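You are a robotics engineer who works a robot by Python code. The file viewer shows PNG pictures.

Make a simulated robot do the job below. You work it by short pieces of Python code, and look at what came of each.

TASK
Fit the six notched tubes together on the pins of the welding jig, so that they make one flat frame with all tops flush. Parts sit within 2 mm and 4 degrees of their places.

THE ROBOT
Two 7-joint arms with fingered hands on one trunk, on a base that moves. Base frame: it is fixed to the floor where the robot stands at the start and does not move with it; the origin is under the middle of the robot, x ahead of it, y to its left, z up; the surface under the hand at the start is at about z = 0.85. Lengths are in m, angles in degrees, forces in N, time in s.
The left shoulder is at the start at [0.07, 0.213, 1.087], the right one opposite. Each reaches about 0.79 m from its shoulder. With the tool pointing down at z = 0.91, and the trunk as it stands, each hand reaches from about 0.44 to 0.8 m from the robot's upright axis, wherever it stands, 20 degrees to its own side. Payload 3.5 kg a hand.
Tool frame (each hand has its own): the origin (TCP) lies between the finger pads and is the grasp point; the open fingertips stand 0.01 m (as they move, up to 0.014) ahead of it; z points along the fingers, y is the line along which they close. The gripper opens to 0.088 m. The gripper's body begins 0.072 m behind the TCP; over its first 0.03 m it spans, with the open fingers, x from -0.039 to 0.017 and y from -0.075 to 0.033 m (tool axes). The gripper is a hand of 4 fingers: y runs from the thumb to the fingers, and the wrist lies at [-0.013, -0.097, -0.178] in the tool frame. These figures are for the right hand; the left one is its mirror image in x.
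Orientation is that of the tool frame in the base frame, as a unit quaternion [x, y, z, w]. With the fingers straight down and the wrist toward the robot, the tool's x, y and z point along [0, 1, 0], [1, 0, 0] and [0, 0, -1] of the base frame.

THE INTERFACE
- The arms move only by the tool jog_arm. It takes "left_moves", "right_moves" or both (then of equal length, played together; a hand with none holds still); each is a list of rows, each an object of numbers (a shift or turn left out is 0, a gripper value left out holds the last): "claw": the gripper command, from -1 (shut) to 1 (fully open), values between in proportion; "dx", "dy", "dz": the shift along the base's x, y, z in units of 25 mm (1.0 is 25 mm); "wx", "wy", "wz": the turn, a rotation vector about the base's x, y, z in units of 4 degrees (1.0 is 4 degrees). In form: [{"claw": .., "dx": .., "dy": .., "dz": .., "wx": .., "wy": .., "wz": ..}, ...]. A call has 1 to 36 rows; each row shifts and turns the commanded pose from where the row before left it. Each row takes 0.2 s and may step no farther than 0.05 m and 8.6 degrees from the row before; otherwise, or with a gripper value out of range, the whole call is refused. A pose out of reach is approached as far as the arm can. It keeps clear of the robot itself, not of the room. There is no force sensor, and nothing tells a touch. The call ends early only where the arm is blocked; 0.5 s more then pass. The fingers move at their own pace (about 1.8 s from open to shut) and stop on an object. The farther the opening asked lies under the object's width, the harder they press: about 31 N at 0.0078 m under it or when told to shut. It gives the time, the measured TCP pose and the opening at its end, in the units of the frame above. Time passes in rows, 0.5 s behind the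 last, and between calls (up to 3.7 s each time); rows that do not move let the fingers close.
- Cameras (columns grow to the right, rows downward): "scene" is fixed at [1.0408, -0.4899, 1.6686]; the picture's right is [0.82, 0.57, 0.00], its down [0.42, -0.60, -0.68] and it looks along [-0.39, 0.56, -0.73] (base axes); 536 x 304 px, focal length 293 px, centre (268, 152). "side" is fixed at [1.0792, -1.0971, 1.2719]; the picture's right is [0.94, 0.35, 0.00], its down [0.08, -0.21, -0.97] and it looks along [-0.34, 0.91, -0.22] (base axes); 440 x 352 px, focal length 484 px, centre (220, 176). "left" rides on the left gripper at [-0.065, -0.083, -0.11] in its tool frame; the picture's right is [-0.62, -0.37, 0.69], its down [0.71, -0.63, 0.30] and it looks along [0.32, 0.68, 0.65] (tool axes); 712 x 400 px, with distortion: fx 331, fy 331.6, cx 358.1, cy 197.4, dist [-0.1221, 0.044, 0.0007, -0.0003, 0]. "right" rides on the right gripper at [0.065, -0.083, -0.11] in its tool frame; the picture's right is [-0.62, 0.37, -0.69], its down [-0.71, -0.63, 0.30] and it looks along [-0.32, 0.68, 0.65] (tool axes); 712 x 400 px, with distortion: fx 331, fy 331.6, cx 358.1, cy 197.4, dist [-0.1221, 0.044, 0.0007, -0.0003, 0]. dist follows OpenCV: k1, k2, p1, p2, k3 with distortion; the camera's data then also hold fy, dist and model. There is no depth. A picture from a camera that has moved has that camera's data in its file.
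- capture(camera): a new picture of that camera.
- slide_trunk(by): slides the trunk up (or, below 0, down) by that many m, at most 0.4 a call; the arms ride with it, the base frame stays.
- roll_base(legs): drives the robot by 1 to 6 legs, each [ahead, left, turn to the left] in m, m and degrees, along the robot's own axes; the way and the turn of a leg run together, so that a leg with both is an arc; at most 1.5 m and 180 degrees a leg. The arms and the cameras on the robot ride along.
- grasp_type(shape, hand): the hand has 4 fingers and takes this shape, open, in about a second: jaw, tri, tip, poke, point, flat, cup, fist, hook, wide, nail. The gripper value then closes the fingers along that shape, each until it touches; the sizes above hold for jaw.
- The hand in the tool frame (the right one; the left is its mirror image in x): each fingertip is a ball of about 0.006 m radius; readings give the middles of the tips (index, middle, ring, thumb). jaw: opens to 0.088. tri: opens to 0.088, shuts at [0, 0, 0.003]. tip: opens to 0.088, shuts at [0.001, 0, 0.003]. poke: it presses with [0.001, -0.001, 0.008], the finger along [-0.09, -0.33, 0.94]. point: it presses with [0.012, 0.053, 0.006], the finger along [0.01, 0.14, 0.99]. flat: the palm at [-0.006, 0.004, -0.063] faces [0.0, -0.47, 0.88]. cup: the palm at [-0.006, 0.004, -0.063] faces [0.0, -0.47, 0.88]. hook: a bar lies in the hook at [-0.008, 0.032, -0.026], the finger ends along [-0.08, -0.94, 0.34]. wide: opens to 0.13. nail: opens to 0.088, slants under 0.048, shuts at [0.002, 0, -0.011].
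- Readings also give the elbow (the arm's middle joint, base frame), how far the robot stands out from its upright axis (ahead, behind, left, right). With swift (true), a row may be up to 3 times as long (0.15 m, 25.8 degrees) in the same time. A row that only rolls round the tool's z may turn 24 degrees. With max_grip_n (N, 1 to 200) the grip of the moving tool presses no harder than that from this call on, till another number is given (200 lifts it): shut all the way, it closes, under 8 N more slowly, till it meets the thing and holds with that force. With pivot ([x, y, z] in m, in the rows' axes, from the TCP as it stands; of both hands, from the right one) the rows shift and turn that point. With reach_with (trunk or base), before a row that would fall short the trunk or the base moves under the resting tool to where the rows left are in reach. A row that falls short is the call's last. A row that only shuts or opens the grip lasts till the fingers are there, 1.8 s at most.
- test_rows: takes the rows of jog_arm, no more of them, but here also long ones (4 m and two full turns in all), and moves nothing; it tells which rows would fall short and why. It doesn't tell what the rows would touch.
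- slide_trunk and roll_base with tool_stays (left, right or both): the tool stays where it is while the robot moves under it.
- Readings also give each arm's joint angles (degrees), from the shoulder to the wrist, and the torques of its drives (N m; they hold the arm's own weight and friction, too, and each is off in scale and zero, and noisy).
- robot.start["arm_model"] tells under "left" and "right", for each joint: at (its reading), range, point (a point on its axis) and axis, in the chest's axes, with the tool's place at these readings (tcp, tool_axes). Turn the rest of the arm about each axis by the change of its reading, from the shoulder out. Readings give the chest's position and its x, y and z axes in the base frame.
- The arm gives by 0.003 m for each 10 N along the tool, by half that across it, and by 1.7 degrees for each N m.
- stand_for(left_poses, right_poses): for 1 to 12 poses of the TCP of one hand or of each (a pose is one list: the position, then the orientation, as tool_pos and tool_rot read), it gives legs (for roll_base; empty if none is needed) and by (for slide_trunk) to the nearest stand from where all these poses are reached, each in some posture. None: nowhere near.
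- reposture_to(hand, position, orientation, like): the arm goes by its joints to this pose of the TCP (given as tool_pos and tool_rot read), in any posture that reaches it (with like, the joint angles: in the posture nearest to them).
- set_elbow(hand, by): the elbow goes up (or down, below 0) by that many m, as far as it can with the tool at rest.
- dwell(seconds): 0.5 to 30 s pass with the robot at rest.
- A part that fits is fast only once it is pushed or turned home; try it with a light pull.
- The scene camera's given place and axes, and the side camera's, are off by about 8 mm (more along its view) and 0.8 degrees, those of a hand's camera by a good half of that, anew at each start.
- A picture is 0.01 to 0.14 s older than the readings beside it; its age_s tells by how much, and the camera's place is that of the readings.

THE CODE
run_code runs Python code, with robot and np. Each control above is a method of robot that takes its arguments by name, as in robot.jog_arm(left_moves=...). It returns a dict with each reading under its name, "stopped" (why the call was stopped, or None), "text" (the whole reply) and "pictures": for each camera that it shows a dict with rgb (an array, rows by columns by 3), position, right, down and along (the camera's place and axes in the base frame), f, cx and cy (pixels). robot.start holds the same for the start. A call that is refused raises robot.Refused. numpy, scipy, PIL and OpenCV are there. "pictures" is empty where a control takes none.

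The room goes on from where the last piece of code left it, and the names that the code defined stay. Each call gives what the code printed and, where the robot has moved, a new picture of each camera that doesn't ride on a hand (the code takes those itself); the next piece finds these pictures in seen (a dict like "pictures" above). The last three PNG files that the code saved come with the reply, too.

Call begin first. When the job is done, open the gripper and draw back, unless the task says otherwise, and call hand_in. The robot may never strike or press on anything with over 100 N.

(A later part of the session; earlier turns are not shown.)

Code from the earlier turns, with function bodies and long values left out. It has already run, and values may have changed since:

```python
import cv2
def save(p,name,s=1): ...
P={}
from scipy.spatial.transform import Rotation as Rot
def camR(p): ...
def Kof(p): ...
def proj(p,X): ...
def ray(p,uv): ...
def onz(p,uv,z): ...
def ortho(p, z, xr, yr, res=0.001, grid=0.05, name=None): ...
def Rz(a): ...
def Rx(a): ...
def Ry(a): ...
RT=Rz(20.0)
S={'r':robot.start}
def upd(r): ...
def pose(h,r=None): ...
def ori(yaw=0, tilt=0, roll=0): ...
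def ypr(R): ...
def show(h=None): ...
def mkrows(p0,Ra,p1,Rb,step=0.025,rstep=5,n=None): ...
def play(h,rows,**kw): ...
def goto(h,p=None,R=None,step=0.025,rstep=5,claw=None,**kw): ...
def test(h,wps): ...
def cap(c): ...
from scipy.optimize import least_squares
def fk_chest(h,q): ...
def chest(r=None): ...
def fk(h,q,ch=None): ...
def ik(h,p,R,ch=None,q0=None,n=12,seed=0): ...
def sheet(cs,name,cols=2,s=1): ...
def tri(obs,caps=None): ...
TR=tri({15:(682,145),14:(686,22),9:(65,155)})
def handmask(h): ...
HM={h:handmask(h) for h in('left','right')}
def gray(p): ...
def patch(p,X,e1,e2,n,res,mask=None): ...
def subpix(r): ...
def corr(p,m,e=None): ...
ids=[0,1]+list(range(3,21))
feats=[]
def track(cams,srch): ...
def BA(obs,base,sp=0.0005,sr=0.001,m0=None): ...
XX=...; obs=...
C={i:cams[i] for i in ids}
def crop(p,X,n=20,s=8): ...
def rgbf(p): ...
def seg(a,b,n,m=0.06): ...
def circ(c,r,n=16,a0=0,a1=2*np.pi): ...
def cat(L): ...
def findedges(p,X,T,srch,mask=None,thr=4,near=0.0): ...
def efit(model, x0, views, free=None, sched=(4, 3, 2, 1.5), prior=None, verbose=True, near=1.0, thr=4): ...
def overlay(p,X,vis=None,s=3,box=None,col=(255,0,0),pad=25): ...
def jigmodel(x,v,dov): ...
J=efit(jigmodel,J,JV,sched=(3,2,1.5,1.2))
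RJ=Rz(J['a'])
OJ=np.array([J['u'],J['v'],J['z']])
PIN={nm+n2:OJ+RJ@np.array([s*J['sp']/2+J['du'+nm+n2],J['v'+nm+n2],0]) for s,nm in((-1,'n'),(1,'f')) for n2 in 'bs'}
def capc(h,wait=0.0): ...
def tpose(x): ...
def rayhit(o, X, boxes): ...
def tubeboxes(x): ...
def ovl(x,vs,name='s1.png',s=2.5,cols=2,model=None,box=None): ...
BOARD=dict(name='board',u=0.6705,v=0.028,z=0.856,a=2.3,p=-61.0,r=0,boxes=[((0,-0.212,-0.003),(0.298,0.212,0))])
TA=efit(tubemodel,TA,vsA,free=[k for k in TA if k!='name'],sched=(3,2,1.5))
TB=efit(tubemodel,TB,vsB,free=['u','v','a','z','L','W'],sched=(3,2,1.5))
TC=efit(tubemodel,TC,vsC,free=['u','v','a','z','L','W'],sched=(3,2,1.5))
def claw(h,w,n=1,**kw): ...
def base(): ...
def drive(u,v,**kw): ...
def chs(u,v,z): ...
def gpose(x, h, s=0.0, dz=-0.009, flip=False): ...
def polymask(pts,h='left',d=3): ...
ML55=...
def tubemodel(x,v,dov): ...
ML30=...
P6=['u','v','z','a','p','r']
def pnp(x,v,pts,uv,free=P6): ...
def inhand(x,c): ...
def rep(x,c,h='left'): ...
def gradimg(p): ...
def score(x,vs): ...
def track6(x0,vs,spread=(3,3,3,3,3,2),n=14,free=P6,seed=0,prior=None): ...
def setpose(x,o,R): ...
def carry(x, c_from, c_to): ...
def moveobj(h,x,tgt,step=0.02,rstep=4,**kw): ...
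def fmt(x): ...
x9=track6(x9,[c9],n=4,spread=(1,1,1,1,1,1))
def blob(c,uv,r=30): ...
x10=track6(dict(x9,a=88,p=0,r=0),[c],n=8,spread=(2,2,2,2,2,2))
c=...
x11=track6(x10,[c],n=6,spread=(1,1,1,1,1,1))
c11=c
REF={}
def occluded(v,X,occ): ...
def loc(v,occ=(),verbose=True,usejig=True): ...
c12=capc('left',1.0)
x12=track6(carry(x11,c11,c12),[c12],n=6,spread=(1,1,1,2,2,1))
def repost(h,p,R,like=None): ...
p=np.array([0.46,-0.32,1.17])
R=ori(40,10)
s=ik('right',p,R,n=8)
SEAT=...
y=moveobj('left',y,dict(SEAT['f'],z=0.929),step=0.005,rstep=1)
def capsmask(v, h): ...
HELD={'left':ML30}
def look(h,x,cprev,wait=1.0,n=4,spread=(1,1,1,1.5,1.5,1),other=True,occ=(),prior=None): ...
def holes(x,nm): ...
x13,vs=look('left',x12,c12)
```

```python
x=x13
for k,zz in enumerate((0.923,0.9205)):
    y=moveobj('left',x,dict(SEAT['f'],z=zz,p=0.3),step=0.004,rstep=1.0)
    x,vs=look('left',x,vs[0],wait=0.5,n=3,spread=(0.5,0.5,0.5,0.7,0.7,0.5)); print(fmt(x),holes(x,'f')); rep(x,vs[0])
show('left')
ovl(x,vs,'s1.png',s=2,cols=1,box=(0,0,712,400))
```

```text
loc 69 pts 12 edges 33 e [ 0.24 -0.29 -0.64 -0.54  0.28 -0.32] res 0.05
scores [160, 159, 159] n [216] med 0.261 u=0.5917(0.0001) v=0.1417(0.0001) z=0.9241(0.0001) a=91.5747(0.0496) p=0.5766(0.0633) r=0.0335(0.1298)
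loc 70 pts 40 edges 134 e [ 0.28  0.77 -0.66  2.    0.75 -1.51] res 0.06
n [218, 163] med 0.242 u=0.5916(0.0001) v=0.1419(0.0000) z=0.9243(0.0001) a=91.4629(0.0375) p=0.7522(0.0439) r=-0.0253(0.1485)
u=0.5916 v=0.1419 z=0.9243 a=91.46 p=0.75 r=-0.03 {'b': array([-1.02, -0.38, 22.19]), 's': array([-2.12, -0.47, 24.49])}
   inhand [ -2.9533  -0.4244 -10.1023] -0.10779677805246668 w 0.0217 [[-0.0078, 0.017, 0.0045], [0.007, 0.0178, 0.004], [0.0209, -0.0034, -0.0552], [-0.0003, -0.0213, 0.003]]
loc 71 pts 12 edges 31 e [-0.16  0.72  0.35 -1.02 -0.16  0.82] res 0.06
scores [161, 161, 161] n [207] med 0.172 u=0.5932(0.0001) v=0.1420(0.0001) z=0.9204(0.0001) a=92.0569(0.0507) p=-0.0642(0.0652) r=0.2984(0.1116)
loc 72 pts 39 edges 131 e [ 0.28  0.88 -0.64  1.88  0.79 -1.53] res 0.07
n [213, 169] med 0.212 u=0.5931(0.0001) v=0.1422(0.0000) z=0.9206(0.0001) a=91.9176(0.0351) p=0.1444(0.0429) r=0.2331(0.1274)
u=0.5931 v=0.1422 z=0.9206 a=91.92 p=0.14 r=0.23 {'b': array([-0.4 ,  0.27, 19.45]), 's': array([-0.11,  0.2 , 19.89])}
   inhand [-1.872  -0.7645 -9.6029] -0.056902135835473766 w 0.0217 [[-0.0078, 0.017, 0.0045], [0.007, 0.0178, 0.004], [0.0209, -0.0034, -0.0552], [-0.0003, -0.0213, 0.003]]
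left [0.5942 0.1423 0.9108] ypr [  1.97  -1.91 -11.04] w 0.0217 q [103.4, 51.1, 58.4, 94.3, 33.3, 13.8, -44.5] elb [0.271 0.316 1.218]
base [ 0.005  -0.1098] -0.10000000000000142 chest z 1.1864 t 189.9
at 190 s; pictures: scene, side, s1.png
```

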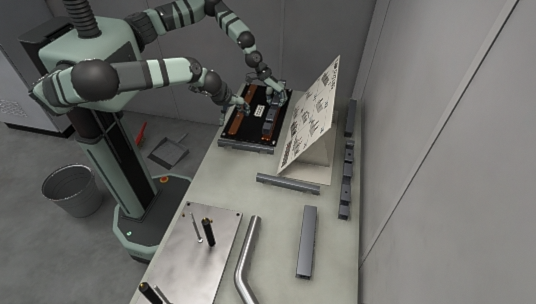

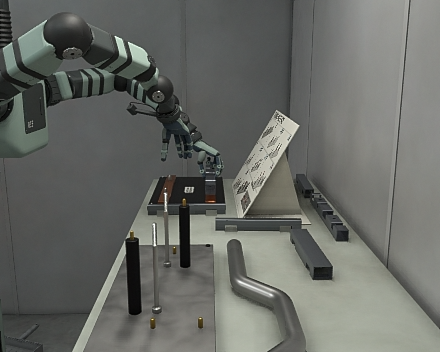

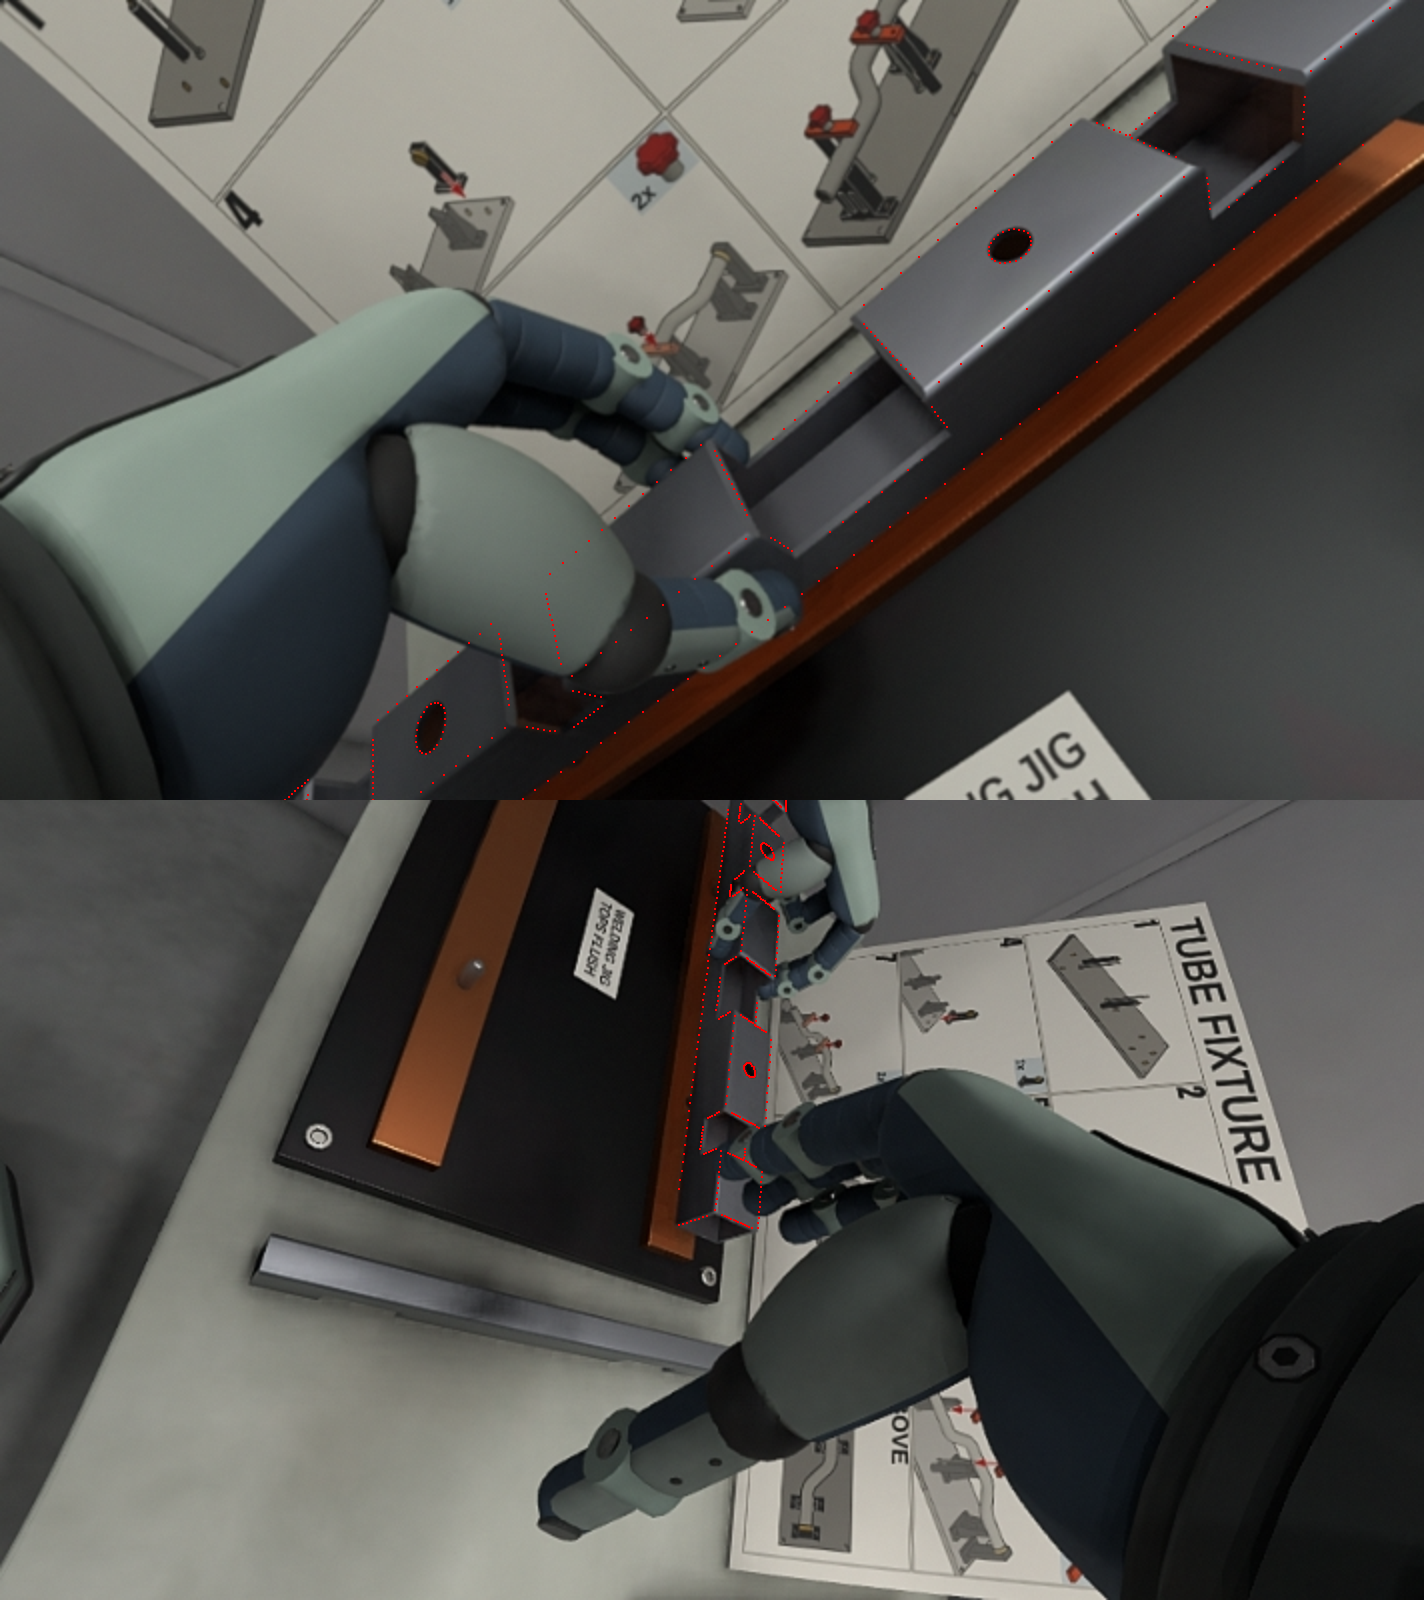

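```python
y=moveobj('left',x,dict(SEAT['f'],z=0.9115,p=0.1),step=0.0015,rstep=1.0)
x,vs=look('left',y,dict(vs[0],position=vs[0]['position']+[0,0,-0.009]),wait=0.5,n=4,spread=(0.5,0.5,1.5,0.7,1,0.5)); print(fmt(x),holes(x,'f')); rep(x,vs[0])
show('left'); print(S['r']['left_joint torques'])
ovl(x,vs,'s1.png',s=1.5,cols=1,box=(0,0,712,400))
```

```text
loc 73 pts 13 edges 22 e [ 0.7   0.75  0.39 -0.01  0.23 -0.32] res 0.09
scores [158, 158, 154, 154] n [213] med 0.204 u=0.5934(0.0001) v=0.1416(0.0001) z=0.9114(0.0001) a=91.9286(0.0456) p=-0.5099(0.0556) r=-0.2434(0.1237)
loc 74 pts 39 edges 126 e [ 0.32  0.85 -0.6   1.81  0.81 -1.53] res 0.07
n [219, 194] med 0.224 u=0.5931(0.0001) v=0.1417(0.0000) z=0.9117(0.0001) a=91.8045(0.0387) p=-0.3330(0.0416) r=-0.3004(0.1328)
u=0.5931 v=0.1417 z=0.9117 a=91.80 p=-0.33 r=-0.30 {'b': array([ 0.1 , -0.01, 11.37]), 's': array([ 0.05, -0.09, 10.36])}
   inhand [-2.7213 -0.5513 -9.902 ] -0.03529183459224616 w 0.0217 [[-0.0078, 0.017, 0.0045], [0.007, 0.0178, 0.004], [0.0209, -0.0034, -0.0552], [-0.0003, -0.0213, 0.003]]
left [0.5941 0.1425 0.9015] ypr [  1.84  -2.21 -10.85] w 0.0217 q [102.2, 50.9, 57.9, 94.1, 31.6, 14.7, -45.1] elb [0.27  0.315 1.214]
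base [ 0.005  -0.1098] -0.10000000000000142 chest z 1.1864 t 191.9
[15.59, -0.99, 7.44, -1.28, -1.47, 0.36, 0.09]
at 192 s; pictures: scene, side, s1.png
```

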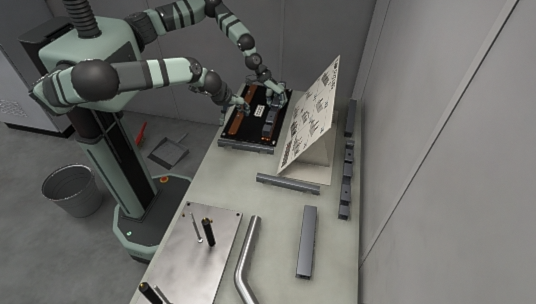

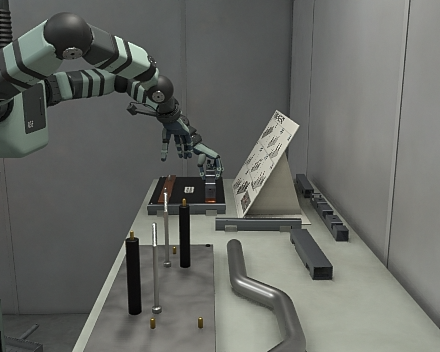

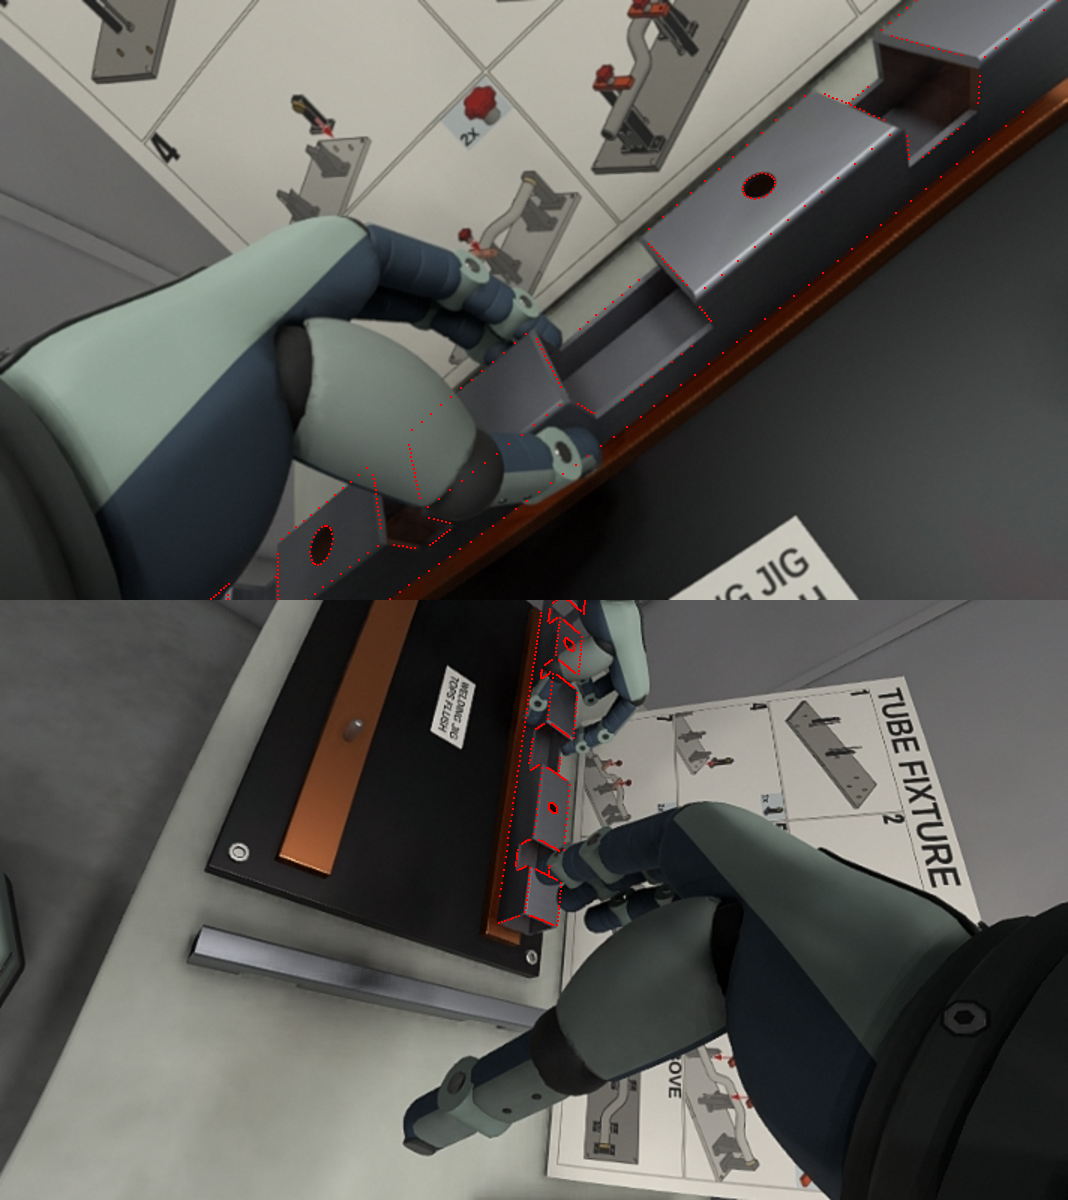

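```python
def shift(h,d,step=0.002,**kw):
    p,R=pose(h); return play(h,mkrows(p,R,p+np.array(d,float),R,step=step),**kw)
shift('left',[0,0,-0.0128],0.002)
x,vs=look('left',dict(x,z=0.901),dict(vs[0],position=vs[0]['position']+[0,0,-0.0115]),wait=0.5,n=4,spread=(0.5,0.5,1.5,0.7,1,0.5)); print(fmt(x),holes(x,'f')); rep(x,vs[0])
print(S['r']['left_joint torques'])
if abs(x['z']-0.9009)<0.0012 and abs(x['p'])<0.4:
    claw('left',0.055,1)
    shift('left',[0,0,0.05],0.012)
    goto('left',[0.56,0.16,1.0],ori(-10,15))
    a=capc('left',0.5); a['mask']=ML55; a=loc(a,[x]); b=capc('right'); b['mask']=HM['right']|capsmask(b,'left'); b=loc(b,[x])
    R1=efit(tubemodel,x,[a,b],free=P6,sched=(3,2,1.5,1.2)); print(holes(R1,'f')); vs=[a,b]; x=R1
ovl(x,vs,'s1.png',s=1.5,cols=1,box=(0,0,712,400))
```

```text
loc 75 pts 14 edges 0 e [ 0.84  0.5   0.77 -0.67 -0.02  0.36] res 0.07
scores [163, 163, 162, 159] n [216] med 0.229 u=0.5929(0.0001) v=0.1418(0.0001) z=0.9005(0.0001) a=91.8583(0.0543) p=-0.0454(0.0694) r=-1.5680(0.1227)
loc 76 pts 38 edges 85 e [ 0.41  1.05 -0.49 -0.15 -1.92 -0.82] res 0.06
n [219, 183] med 0.265 u=0.5928(0.0001) v=0.1419(0.0001) z=0.9006(0.0001) a=91.7665(0.0370) p=0.0716(0.0432) r=-1.6262(0.1412)
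u=0.5928 v=0.1419 z=0.9006 a=91.77 p=0.07 r=-1.63 {'b': array([ 0.49,  0.05, -0.4 ]), 's': array([ 0.31, -0.04, -0.18])}
   inhand [-1.5944 -1.111  -9.807 ] -0.08900753473461376 w 0.0217 [[-0.0078, 0.017, 0.0045], [0.007, 0.0178, 0.004], [0.0209, -0.0034, -0.0552], [-0.0003, -0.0213, 0.003]]
[13.27, -1.12, 5.47, -1.28, -0.71, 0.28, -0.02]
loc 77 pts 28 edges 46 e [ 1.5  -1.07 -0.47 -0.19 -0.09 -0.37] res 0.05
loc 78 pts 40 edges 89 e [ 0.43  1.05 -0.51 -0.21 -2.   -0.89] res 0.06
n [312, 342] med 0.263 u=0.5926(0.0001) v=0.1421(0.0001) z=0.9007(0.0001) a=91.8441(0.0319) p=0.0017(0.0480) r=-1.7545(0.1922)
{'b': array([ 0.23,  0.22, -0.19]), 's': array([ 0.29,  0.14, -0.18])}
at 200 s; pictures: scene, side, s1.png
```

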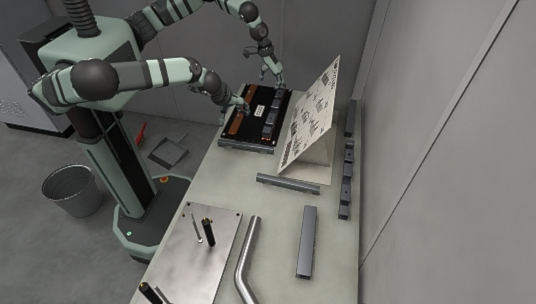

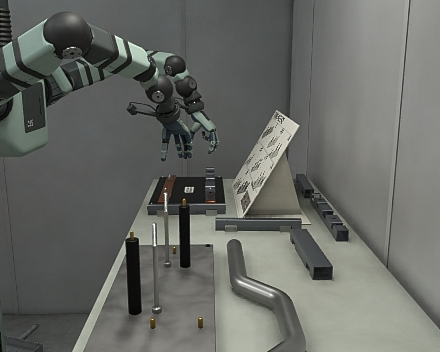

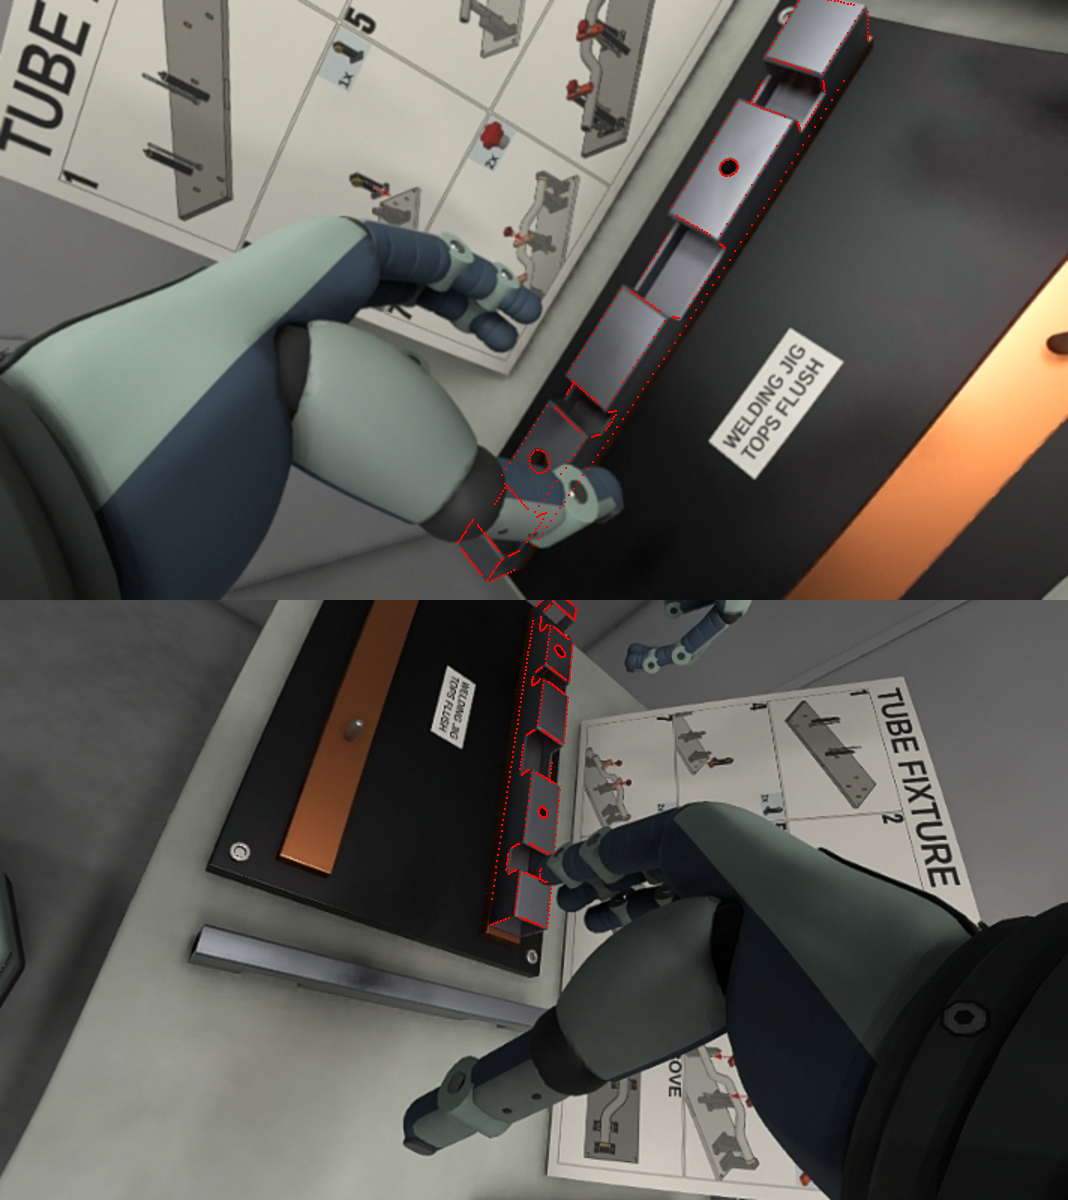

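```python
R1.update(r=0.0,p=0.0,u=0.5930,v=0.1420,z=0.9007,a=91.87)
sd=dict(P['side']); sc=dict(P['scene'])
for c in (sd,sc):
    for k in ['position','right','down','along']: c[k]=np.array(c[k],float)
def ony(p,uv,y):
    v=ray(p,uv); t=(y-p['position'][1])/v[:,1]; return p['position']+v*t[:,None]
print('chest (start frame)',ony(sd,[(63,172),(25,186),(66,105)],-0.08),ony(sd,[(63,172),(25,186)],0.08))
sdT=cap('side'); scT=cap('scene'); D={0:sdT,1:scT,2:C[0] if False else C[13]}
print('post1',tri({0:(184,199),1:(205,219),2:(478,347)},D))
print('rod1',tri({0:(165,193),1:(191,213),2:(474,383)},D))
print('post2',tri({0:(132,232),1:(142,285)},D))
print('stand top',XX and TR, onz(scT,[(330,184),(337,111)],0.85))
for bu,bv,z in [(0.26,-0.04,1.19),(0.26,-0.04,1.13),(0.29,-0.04,1.15)]:
  for vv in (-0.283,-0.475):
    s=ik('right',np.array([0.922,vv,0.865]),ori(0),chs(bu,bv,z),n=4)
    print(bu,bv,z,vv,[(round(a),b.round(),fk('right',b,chs(bu,bv,z))[2][3].round(3)) for a,b in s[:1]])
for bu,bv,z in [(0.0,0.1,1.19),(-0.03,0.05,1.19),(0.0,0.1,1.25),(0.05,0.18,1.25),(-0.05,0,1.22)]:
    s=ik('right',np.array([0.453,0.137,0.888]),ori(2),chs(bu,bv,z),n=4)
    print(bu,bv,z,[(round(a),b.round(),fk('right',b,chs(bu,bv,z))[2][3].round(3)) for a,b in s[:1]])
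```

```text
chest (start frame) [[ 0.2621 -0.08    0.9987]
 [ 0.132  -0.08    0.9495]
 [ 0.2866 -0.08    1.1738]] [[ 0.1335  0.08    0.9558]
 [-0.0169  0.08    0.8988]]
post1 (array([ 0.5603, -0.4863,  1.013 ]), array([3.3223, 2.1715, 2.4851]))
rod1 (array([ 0.5243, -0.4866,  1.0262]), array([2.07  , 1.5573, 1.5735]))
post2 (array([ 0.4935, -0.672 ,  1.0137]), array([0.6993, 0.6993]))
stand top (array([ 0.82  , -0.1671,  1.1125]), array([4.235 , 0.5743, 3.7813])) [[ 0.8627 -0.1696  0.85  ]
 [ 0.8467  0.2381  0.85  ]]
0.26 -0.04 1.19 -0.283 [(51, array([ 98.,  28.,  48.,  67.,  30.,   6., -44.]), array([ 0.602, -0.373,  1.207]))]
0.26 -0.04 1.19 -0.475 [(42, array([ 94.,  37.,  32.,  44.,  11., -20., -51.]), array([ 0.577, -0.419,  1.186]))]
0.26 -0.04 1.13 -0.283 [(50, array([107.,  29.,  46.,  71.,  34.,   2., -41.]), array([ 0.594, -0.378,  1.189]))]
0.26 -0.04 1.13 -0.475 [(49, array([104.,  40.,  35.,  51.,  20., -20., -55.]), array([ 0.567, -0.43 ,  1.166]))]
0.29 -0.04 1.15 -0.283 [(52, array([111.,  29.,  37.,  82.,  28.,   7., -34.]), array([ 0.617, -0.383,  1.224]))]
0.29 -0.04 1.15 -0.475 [(60, array([105.,  48.,  41.,  62.,  24., -11., -61.]), array([ 0.572, -0.459,  1.183]))]
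0.0 0.1 1.19 [(17, array([105.,  -5.,  61., 104.,  67.,  28.,  17.]), array([ 0.356, -0.06 ,  1.252]))]
-0.03 0.05 1.19 [(20, array([  38.,   -2.,  121.,   94.,   -4.,   95., -127.]), array([ 0.233, -0.128,  0.967]))]
0.0 0.1 1.25 [(25, array([  31.,   10.,  118.,  103.,    0.,   90., -119.]), array([ 0.234, -0.141,  1.004]))]
0.05 0.18 1.25 [(22, array([  27.,   28.,  110.,  122.,  -22.,   91., -131.]), array([ 0.256, -0.147,  1.012]))]
-0.05 0 1.22 [(13, array([  44.,  -10.,  122.,   75.,   22.,   86., -101.]), array([ 0.231, -0.139,  1.025]))]
at 200 s; pictures: none, as the robot has not moved
```

```python
goto('left',[0.45,0.25,1.10],ori(-10,15)); goto('left',[0.38,0.33,1.15],ori(-10,15))
goto('right',[0.45,-0.30,1.14],ori(30,10)); goto('right',[0.43,-0.42,1.15],ori(10,10)); show()
drive(0.12,-0.04); drive(0.28,-0.035); show()
w=[([0.80,-0.38,1.08],ori(10,10)),([0.86,-0.36,1.02],ori(30,5)),([0.88,-0.34,0.97],ori(10,0))]
print(test('right',w)[:300])
V4=[capc('left')]
for p,R in w[:2]:
    goto('right',p,R); V4.append(capc('right',0.5)); show('right')
sheet(V4,'s1.png')
```

```text
left [0.3784 0.3286 1.1507] ypr [-9.86 15.19 -0.12] w 0.0539 q [160.6, 3.9, -60.4, 104.6, -49.5, -40.7, -27.8] elb [0.177 0.146 1.457]
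right [ 0.4313 -0.419   1.1488] ypr [ 9.53 10.19  0.17] w 0.0875 q [160.2, 57.8, 47.8, 111.7, 75.1, -21.7, -49.9] elb [ 0.144 -0.56   1.346]
base [ 0.005  -0.1098] -0.10000000000000142 chest z 1.1879 t 210.8
left [0.6617 0.4002 1.1488] ypr [-9.93 15.33  0.05] w 0.0539 q [160.5, 3.7, -60.4, 104.7, -49.4, -40.7, -27.9] elb [0.46  0.216 1.459]
right [ 0.711  -0.3479  1.1505] ypr [ 9.52 10.03  0.13] w 0.0875 q [160.4, 58.1, 47.8, 112.0, 75.2, -21.5, -50.0] elb [ 0.425 -0.49   1.343]
base [ 0.2842 -0.0359] -0.3000000000000007 chest z 1.1865 t 214.9
every row is in reach
right fingertips at the last pose, as now bent (base frame): [[0.985, 0.01, 0.968], [0.992, -0.002, 0.967], [0.999, -0.014, 0.97], [0.901, -0.044, 0.968]]
right [ 0.8009 -0.3813  1.0792] ypr [10.15  9.84 -0.37] w 0.0875 q [142.7, 52.4, 42.2, 94.3, 59.3, -16.9, -59.8] elb [ 0.487 -0.475  1.331]
base [ 0.2841 -0.0358] -0.3000000000000007 chest z 1.1865 t 216.9
right [ 0.8615 -0.3594  1.0209] ypr [29.62  5.08  0.21] w 0.0875 q [127.6, 48.0, 41.8, 82.0, 39.8, -23.5, -77.4] elb [ 0.532 -0.459  1.298]
base [ 0.2841 -0.0358] -0.3000000000000007 chest z 1.1865 t 218.9
at 219 s; pictures: scene, side, s1.png
```

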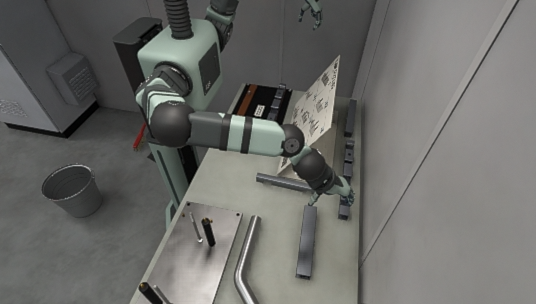

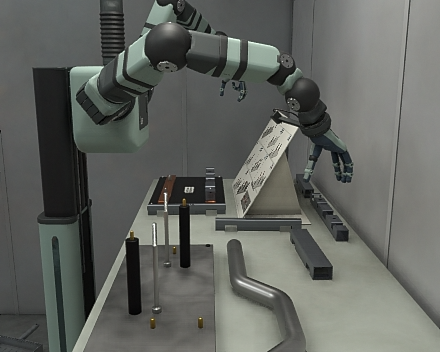

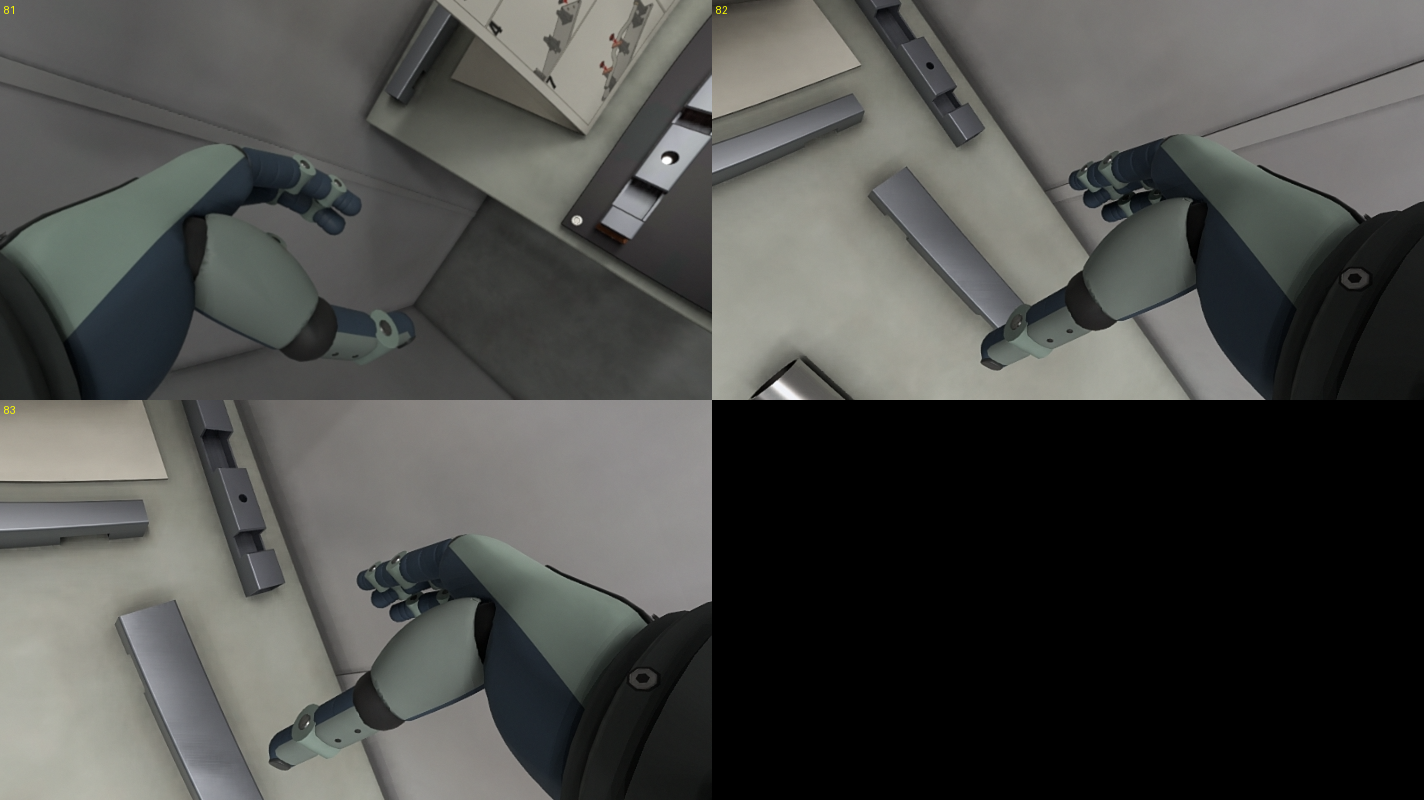

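```python
R2=dict(R1,name='R2',u=0.9224,v=-0.13,z=0.8785,a=90.4,p=0.0,r=0.0)
R2=efit(tubemodel,R2,V4[1:]+[C[13]],free=['u','v','a','z'],sched=(4,3,2,1.5))
for t_ in (TA,TB,TC): t_.update(p=0.0,r=0.0,z=0.8785)
TC=efit(tubemodel,TC,V4[1:]+[C[25],C[23]],free=['u','v','a','z'],sched=(4,3,2,1.5))
TB=efit(tubemodel,TB,V4[1:]+[C[25],C[24],C[13]],free=['u','v','a','z'],sched=(4,3,2,1.5))
print('table back edge',onz(C[83],[(237,5),(335,270),(383,395)],0.8485),onz(C[82],[(200,3),(375,255),(480,397)],0.8485))
print('wall strip edge',tri({82:(334,189),83:(337,274)},C))
print('stand base corner',tri({82:(149,65),83:(167,79)},C))
print('table back-left corner',onz(C[81],[(367,121)],0.8485),'stand base', onz(C[81],[(452,78)],0.85))
print('D end',onz(C[81],[(385,90),(401,99)],0.8785))
TD=dict(TB,name='D',W=0.03,u=0.907,v=0.205,a=90.0,z=0.8785)
V4[0]['mask']=ML55
TD=track6(TD,[V4[0],C[2] if 2 in C else C[0],C[6],C[3]],free=['u','v','a'],spread=(5,5,0,2,0,0),n=10)
ims=[]
for x,i in ((R2,82),(R2,83),(TC,83),(TB,83),(TD,81),(TD,0)):
    X,T,vis=tubemodel(x,C[i],True); ims.append(overlay(C[i],X,vis,s=2.5))
sheet(ims,'s1.png',cols=3)
```

```text
n [229, 245, 167] med 0.425 u=0.9227(0.0002) v=-0.1304(0.0001) a=90.5166(0.0668) z=0.8788(0.0002)
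n [187, 155, 138, 59] med 0.405 u=0.8279(0.0001) v=-0.4032(0.0001) a=93.9783(0.0392) z=0.8771(0.0002)
n [119, 73, 226, 249, 235] med 0.396 u=0.7263(0.0001) v=-0.2203(0.0000) a=-1.2249(0.0279) z=0.8831(0.0002)
table back edge [[ 0.9729 -0.0816  0.8485]
 [ 0.9828 -0.4026  0.8485]
 [ 0.9862 -0.5567  0.8485]] [[ 0.9688 -0.126   0.8485]
 [ 0.9817 -0.5186  0.8485]
 [ 1.0017 -0.8717  0.8485]]
wall strip edge (array([ 1.0318, -0.4213,  0.7842]), array([0.5199, 0.5199]))
stand base corner (array([ 0.8723, -0.1768,  0.8483]), array([0.0421, 0.0421]))
table back-left corner [[0.9504 0.3589 0.8485]] stand base [[0.8556 0.2422 0.85  ]]
D end [[0.9263 0.3045 0.8785]
 [0.8919 0.305  0.8785]]
scores [125, 125, 125, 124, 124, 124] n [132, 61, 0, 34] med 0.415 u=0.9103(0.0002) v=0.1962(0.0002) a=88.3718(0.2480)
at 219 s; pictures: s1.png
```

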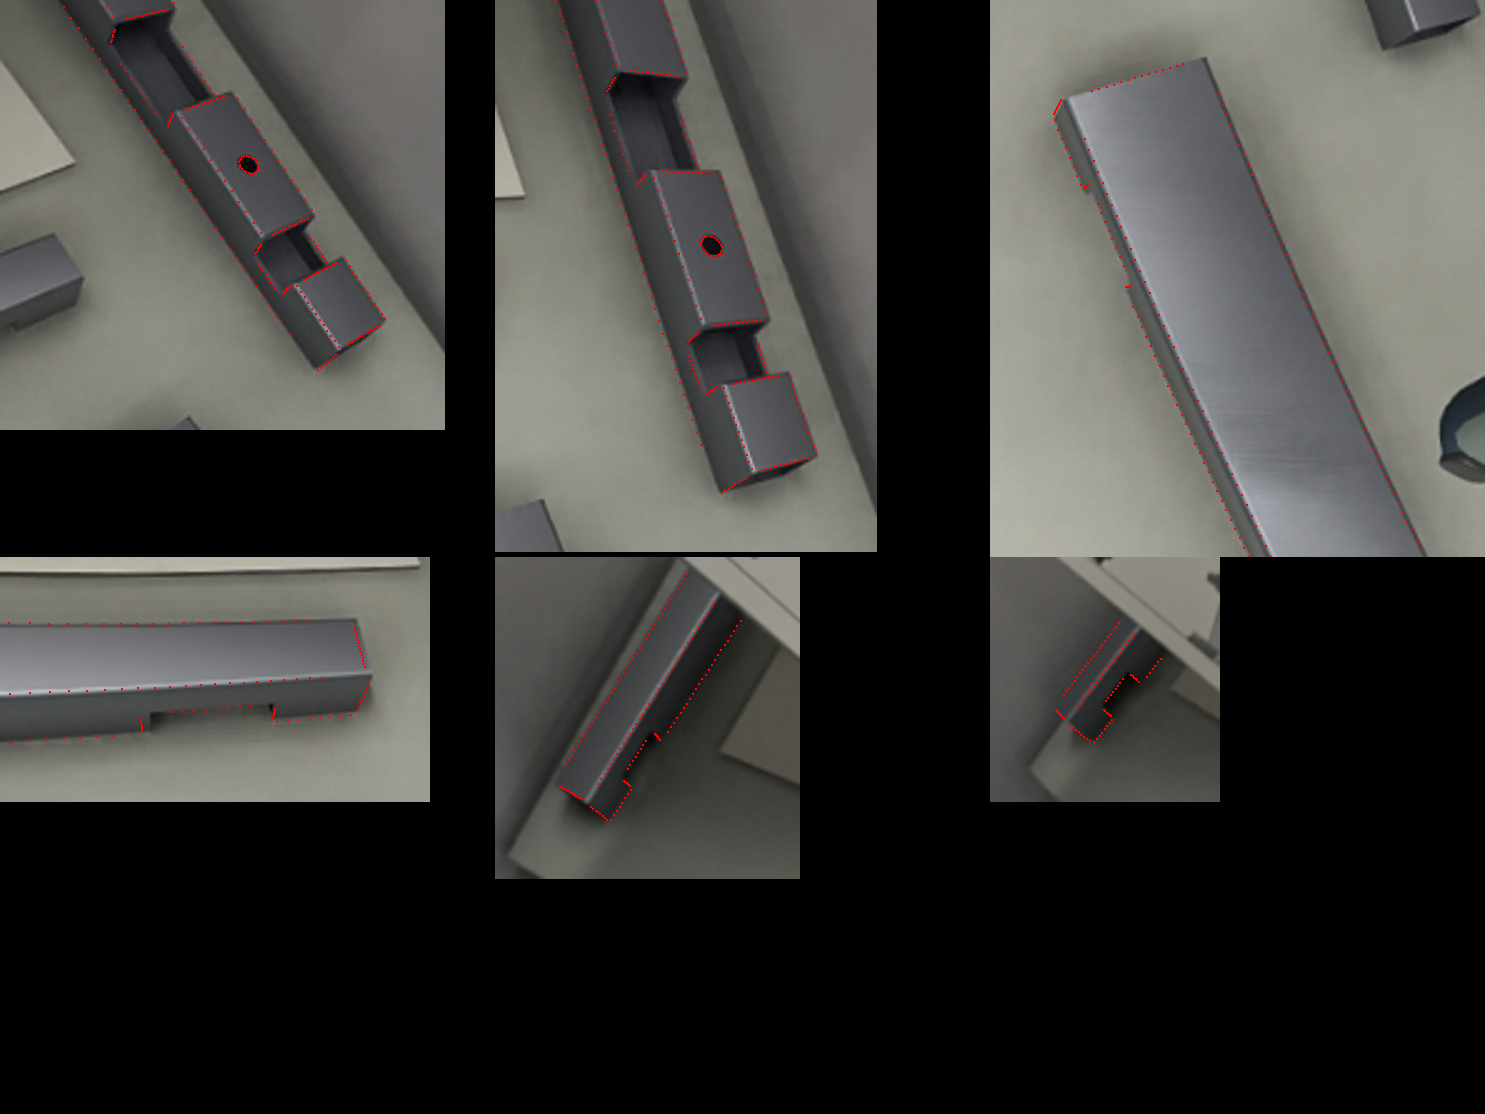

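```python
TB.update(z=0.8785); TC.update(z=0.8785); R2.update(z=0.8785)
upd(robot.grasp_type(shape='tri',hand='right')); claw('right',0.055,1)
def mirror(m):
    return np.ascontiguousarray(np.roll(np.roll(m[:,::-1],5,axis=1),-9,axis=0)|m[:,::-1])
MR55=mirror(ML55); MR30=mirror(ML30); HELD['right']=MR30
g,Rg=gpose(R2,'right',-0.153,dz=-0.013); print(g)
print(test('right',[(g+[0,-0.05,0.08],Rg),(g+[0,0,0.045],Rg),(g,Rg),(g+[0,-0.2,0],Rg)])[:200])
goto('right',g+[0,-0.05,0.08],Rg,step=0.015); show('right')
goto('right',g+[0,0,0.045],Rg,step=0.01); show('right')
a=capc('right',0.5); a['mask']=MR55
x=efit(tubemodel,R2,[a],free=['u','v','a','z'],sched=(5,3,2,1.5))
ovl(x,[a],'s1.png',s=2,cols=1,box=(0,0,712,400))
save(cap('scene'),'s2.png',2.5)
```

```text
[ 0.9241 -0.2834  0.8655]
every row is in reach
right fingertips at the last pose, as now bent (base frame): [[1.061, -0.121, 0.862], [1.066, -0.134, 0.862], [1.035, -0.161, 0.912], [1.002, -0.151, 0.862]]
right [ 0.9231 -0.333   0.9442] ypr [ 0.62 -0.19  0.13] w 0.0545 q [111.2, 39.4, 48.3, 77.5, 36.4, 2.0, -48.6] elb [ 0.584 -0.42   1.256]
base [ 0.2841 -0.0358] -0.3000000000000007 chest z 1.186 t 223.0
right [ 0.9251 -0.2836  0.9108] ypr [ 0.62  0.41 -0.01] w 0.0545 q [106.6, 33.0, 49.0, 77.2, 35.6, 6.2, -43.2] elb [ 0.605 -0.394  1.242]
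base [ 0.2841 -0.0358] -0.3000000000000007 chest z 1.186 t 225.2
n [224] med 0.224 u=0.9220(0.0001) v=-0.1307(0.0001) a=90.6480(0.0339) z=0.8789(0.0001)
at 226 s; pictures: scene, side, s1.png, s2.png
```

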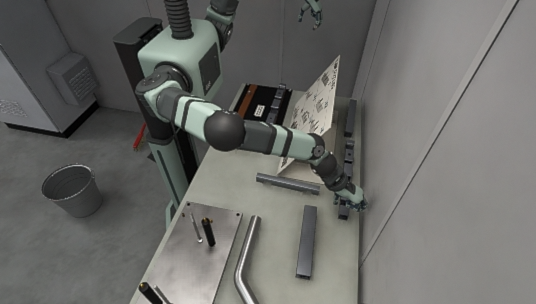

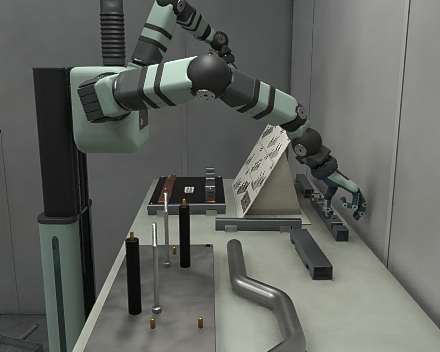

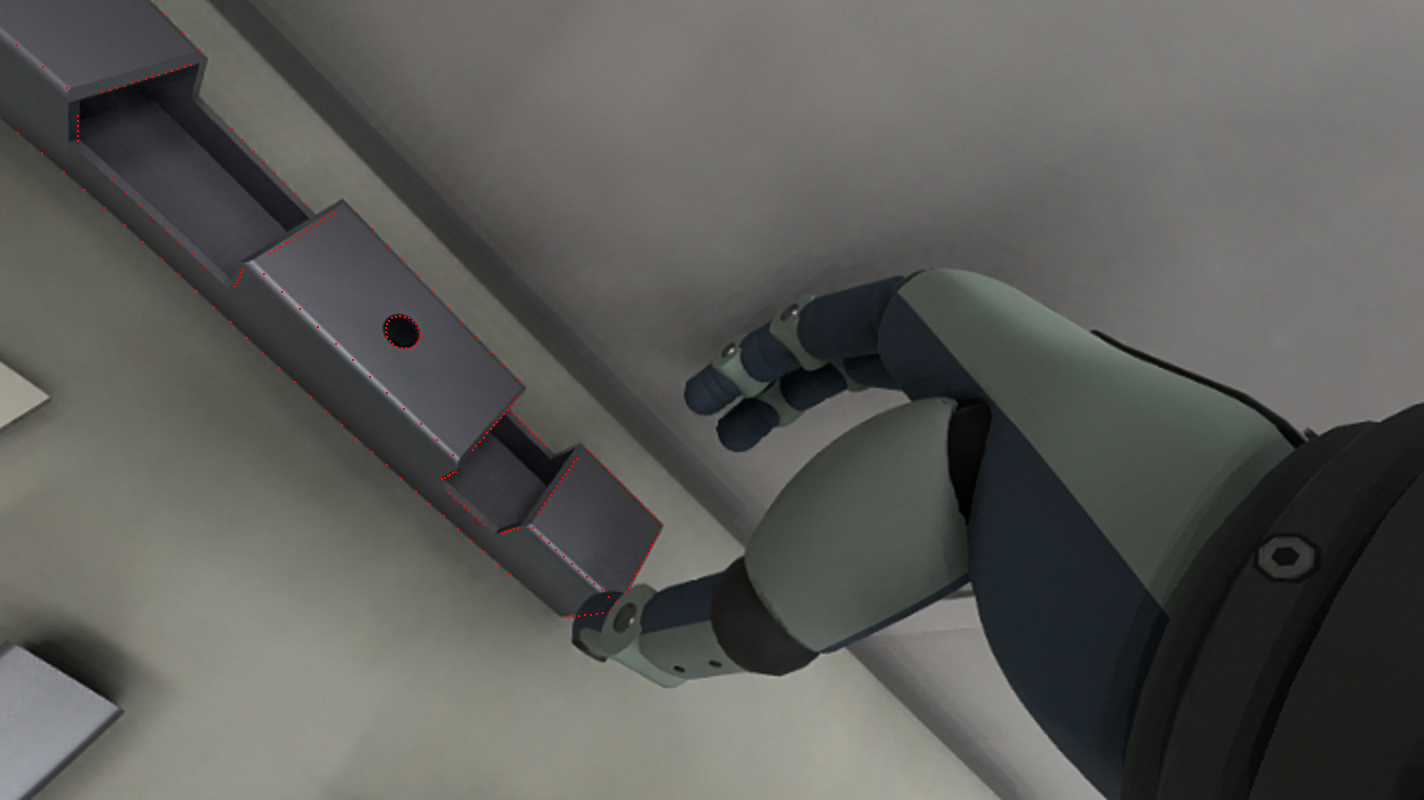

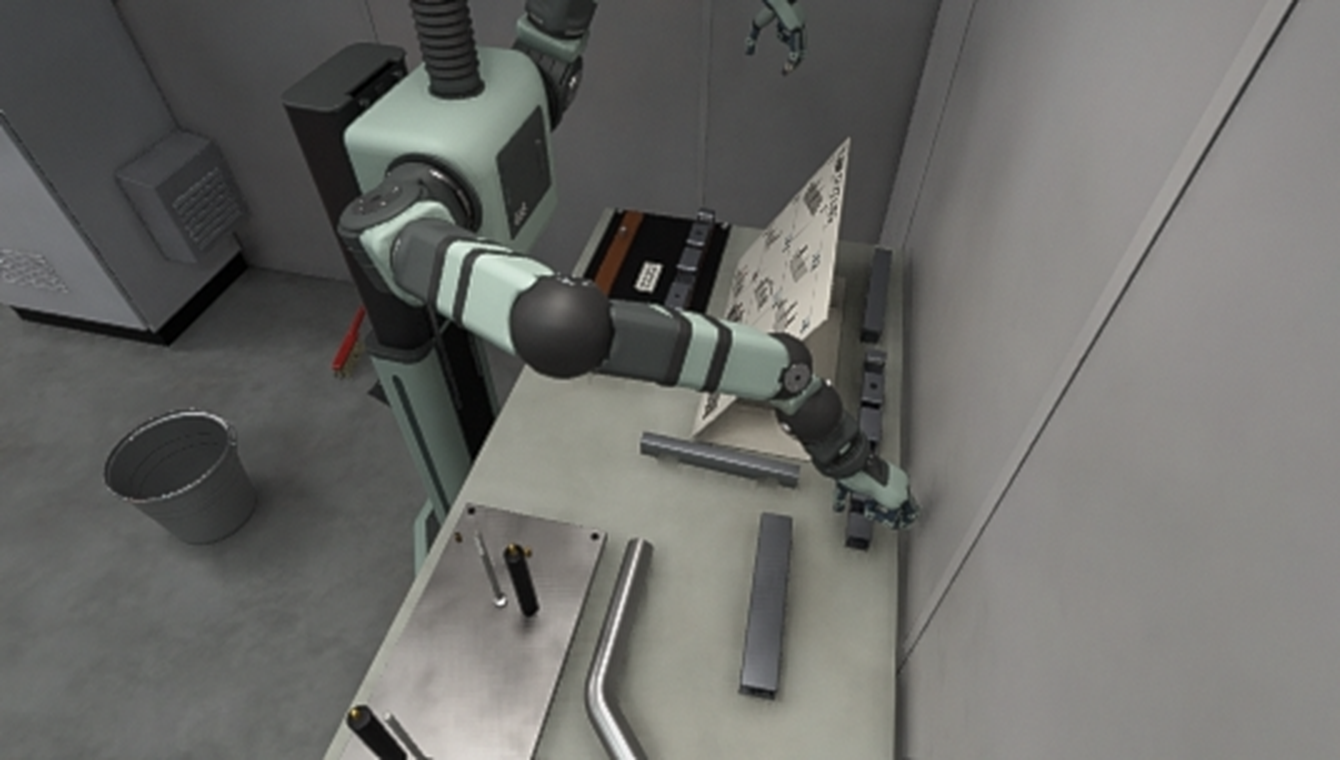

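```python
R2.update(u=x['u'],v=x['v'],a=x['a'])
g,Rg=gpose(R2,'right',-0.153,dz=-0.012)
goto('right',g,Rg,step=0.008)
claw('right',0,1,max_grip_n=11); a=capc('right',0.5); a['mask']=MR30; show('right'); print(S['r']['right_fingertips'])
xa=efit(tubemodel,R2,[a],free=P6,sched=(8,5,3,2,1.5))
shift('right',[0.001,-0.10,0.001],0.008); b=capc('right',0.5); b['mask']=MR30; show('right')
xb=track6(carry(xa,a,b),[b],n=4,spread=(1,1,1,1,1,1))
if abs(xb['v']-xa['v']+0.1)<0.01 and RT.T.dot(S['r']['right_elbow'])[2]>1.14:
    shift('right',[0.001,-0.11,0.0],0.008); a=capc('right',0.5); a['mask']=MR30; show('right')
    xb=track6(carry(xb,b,a),[a],n=4,spread=(1,1,1,1,1,1)); b=a
ovl(xb,[b],'s1.png',s=1.5,cols=1,box=(0,0,712,400))
```

```text
right [ 0.9231 -0.2836  0.8651] ypr [ 0.78 -0.2  -0.28] w 0.0255 q [101.0, 31.9, 47.2, 75.3, 30.2, 9.3, -43.6] elb [ 0.61  -0.389  1.218]
base [ 0.2841 -0.0358] -0.3000000000000007 chest z 1.186 t 229.6
[[0.0074, 0.0173, 0.0032], [-0.0078, 0.018, 0.0024], [-0.021, -0.0059, -0.0514], [0.0002, -0.0195, 0.0019]]
n [165] med 0.3 u=0.9199(0.0003) v=-0.1286(0.0001) z=0.8817(0.0003) a=91.6634(0.1338) p=-2.2417(0.1678) r=0.7915(0.1369)
right [ 0.9242 -0.3845  0.8675] ypr [ 0.78 -0.2  -0.28] w 0.0253 q [100.0, 40.8, 44.7, 68.2, 24.3, 0.3, -54.4] elb [ 0.586 -0.43   1.211]
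base [ 0.2841 -0.0358] -0.3000000000000007 chest z 1.1898 t 233.8
scores [87, 87, 87, 86] n [147] med 0.308 u=0.9214(0.0003) v=-0.2279(0.0001) z=0.8821(0.0004) a=91.3660(0.1345) p=-1.7723(0.1972) r=0.8266(0.1597)
right [ 0.927  -0.4956  0.8692] ypr [ 0.78 -0.2  -0.28] w 0.0253 q [95.4, 43.4, 40.5, 48.3, 16.6, -17.6, -60.9] elb [ 0.578 -0.441  1.19 ]
base [ 0.2841 -0.0358] -0.3000000000000007 chest z 1.1898 t 237.6
scores [90, 89, 89, 80] n [142] med 0.31 u=0.9222(0.0003) v=-0.3404(0.0001) z=0.8849(0.0004) a=92.2744(0.1733) p=-2.6244(0.2549) r=1.1989(0.1452)
at 238 s; pictures: scene, side, s1.png
```

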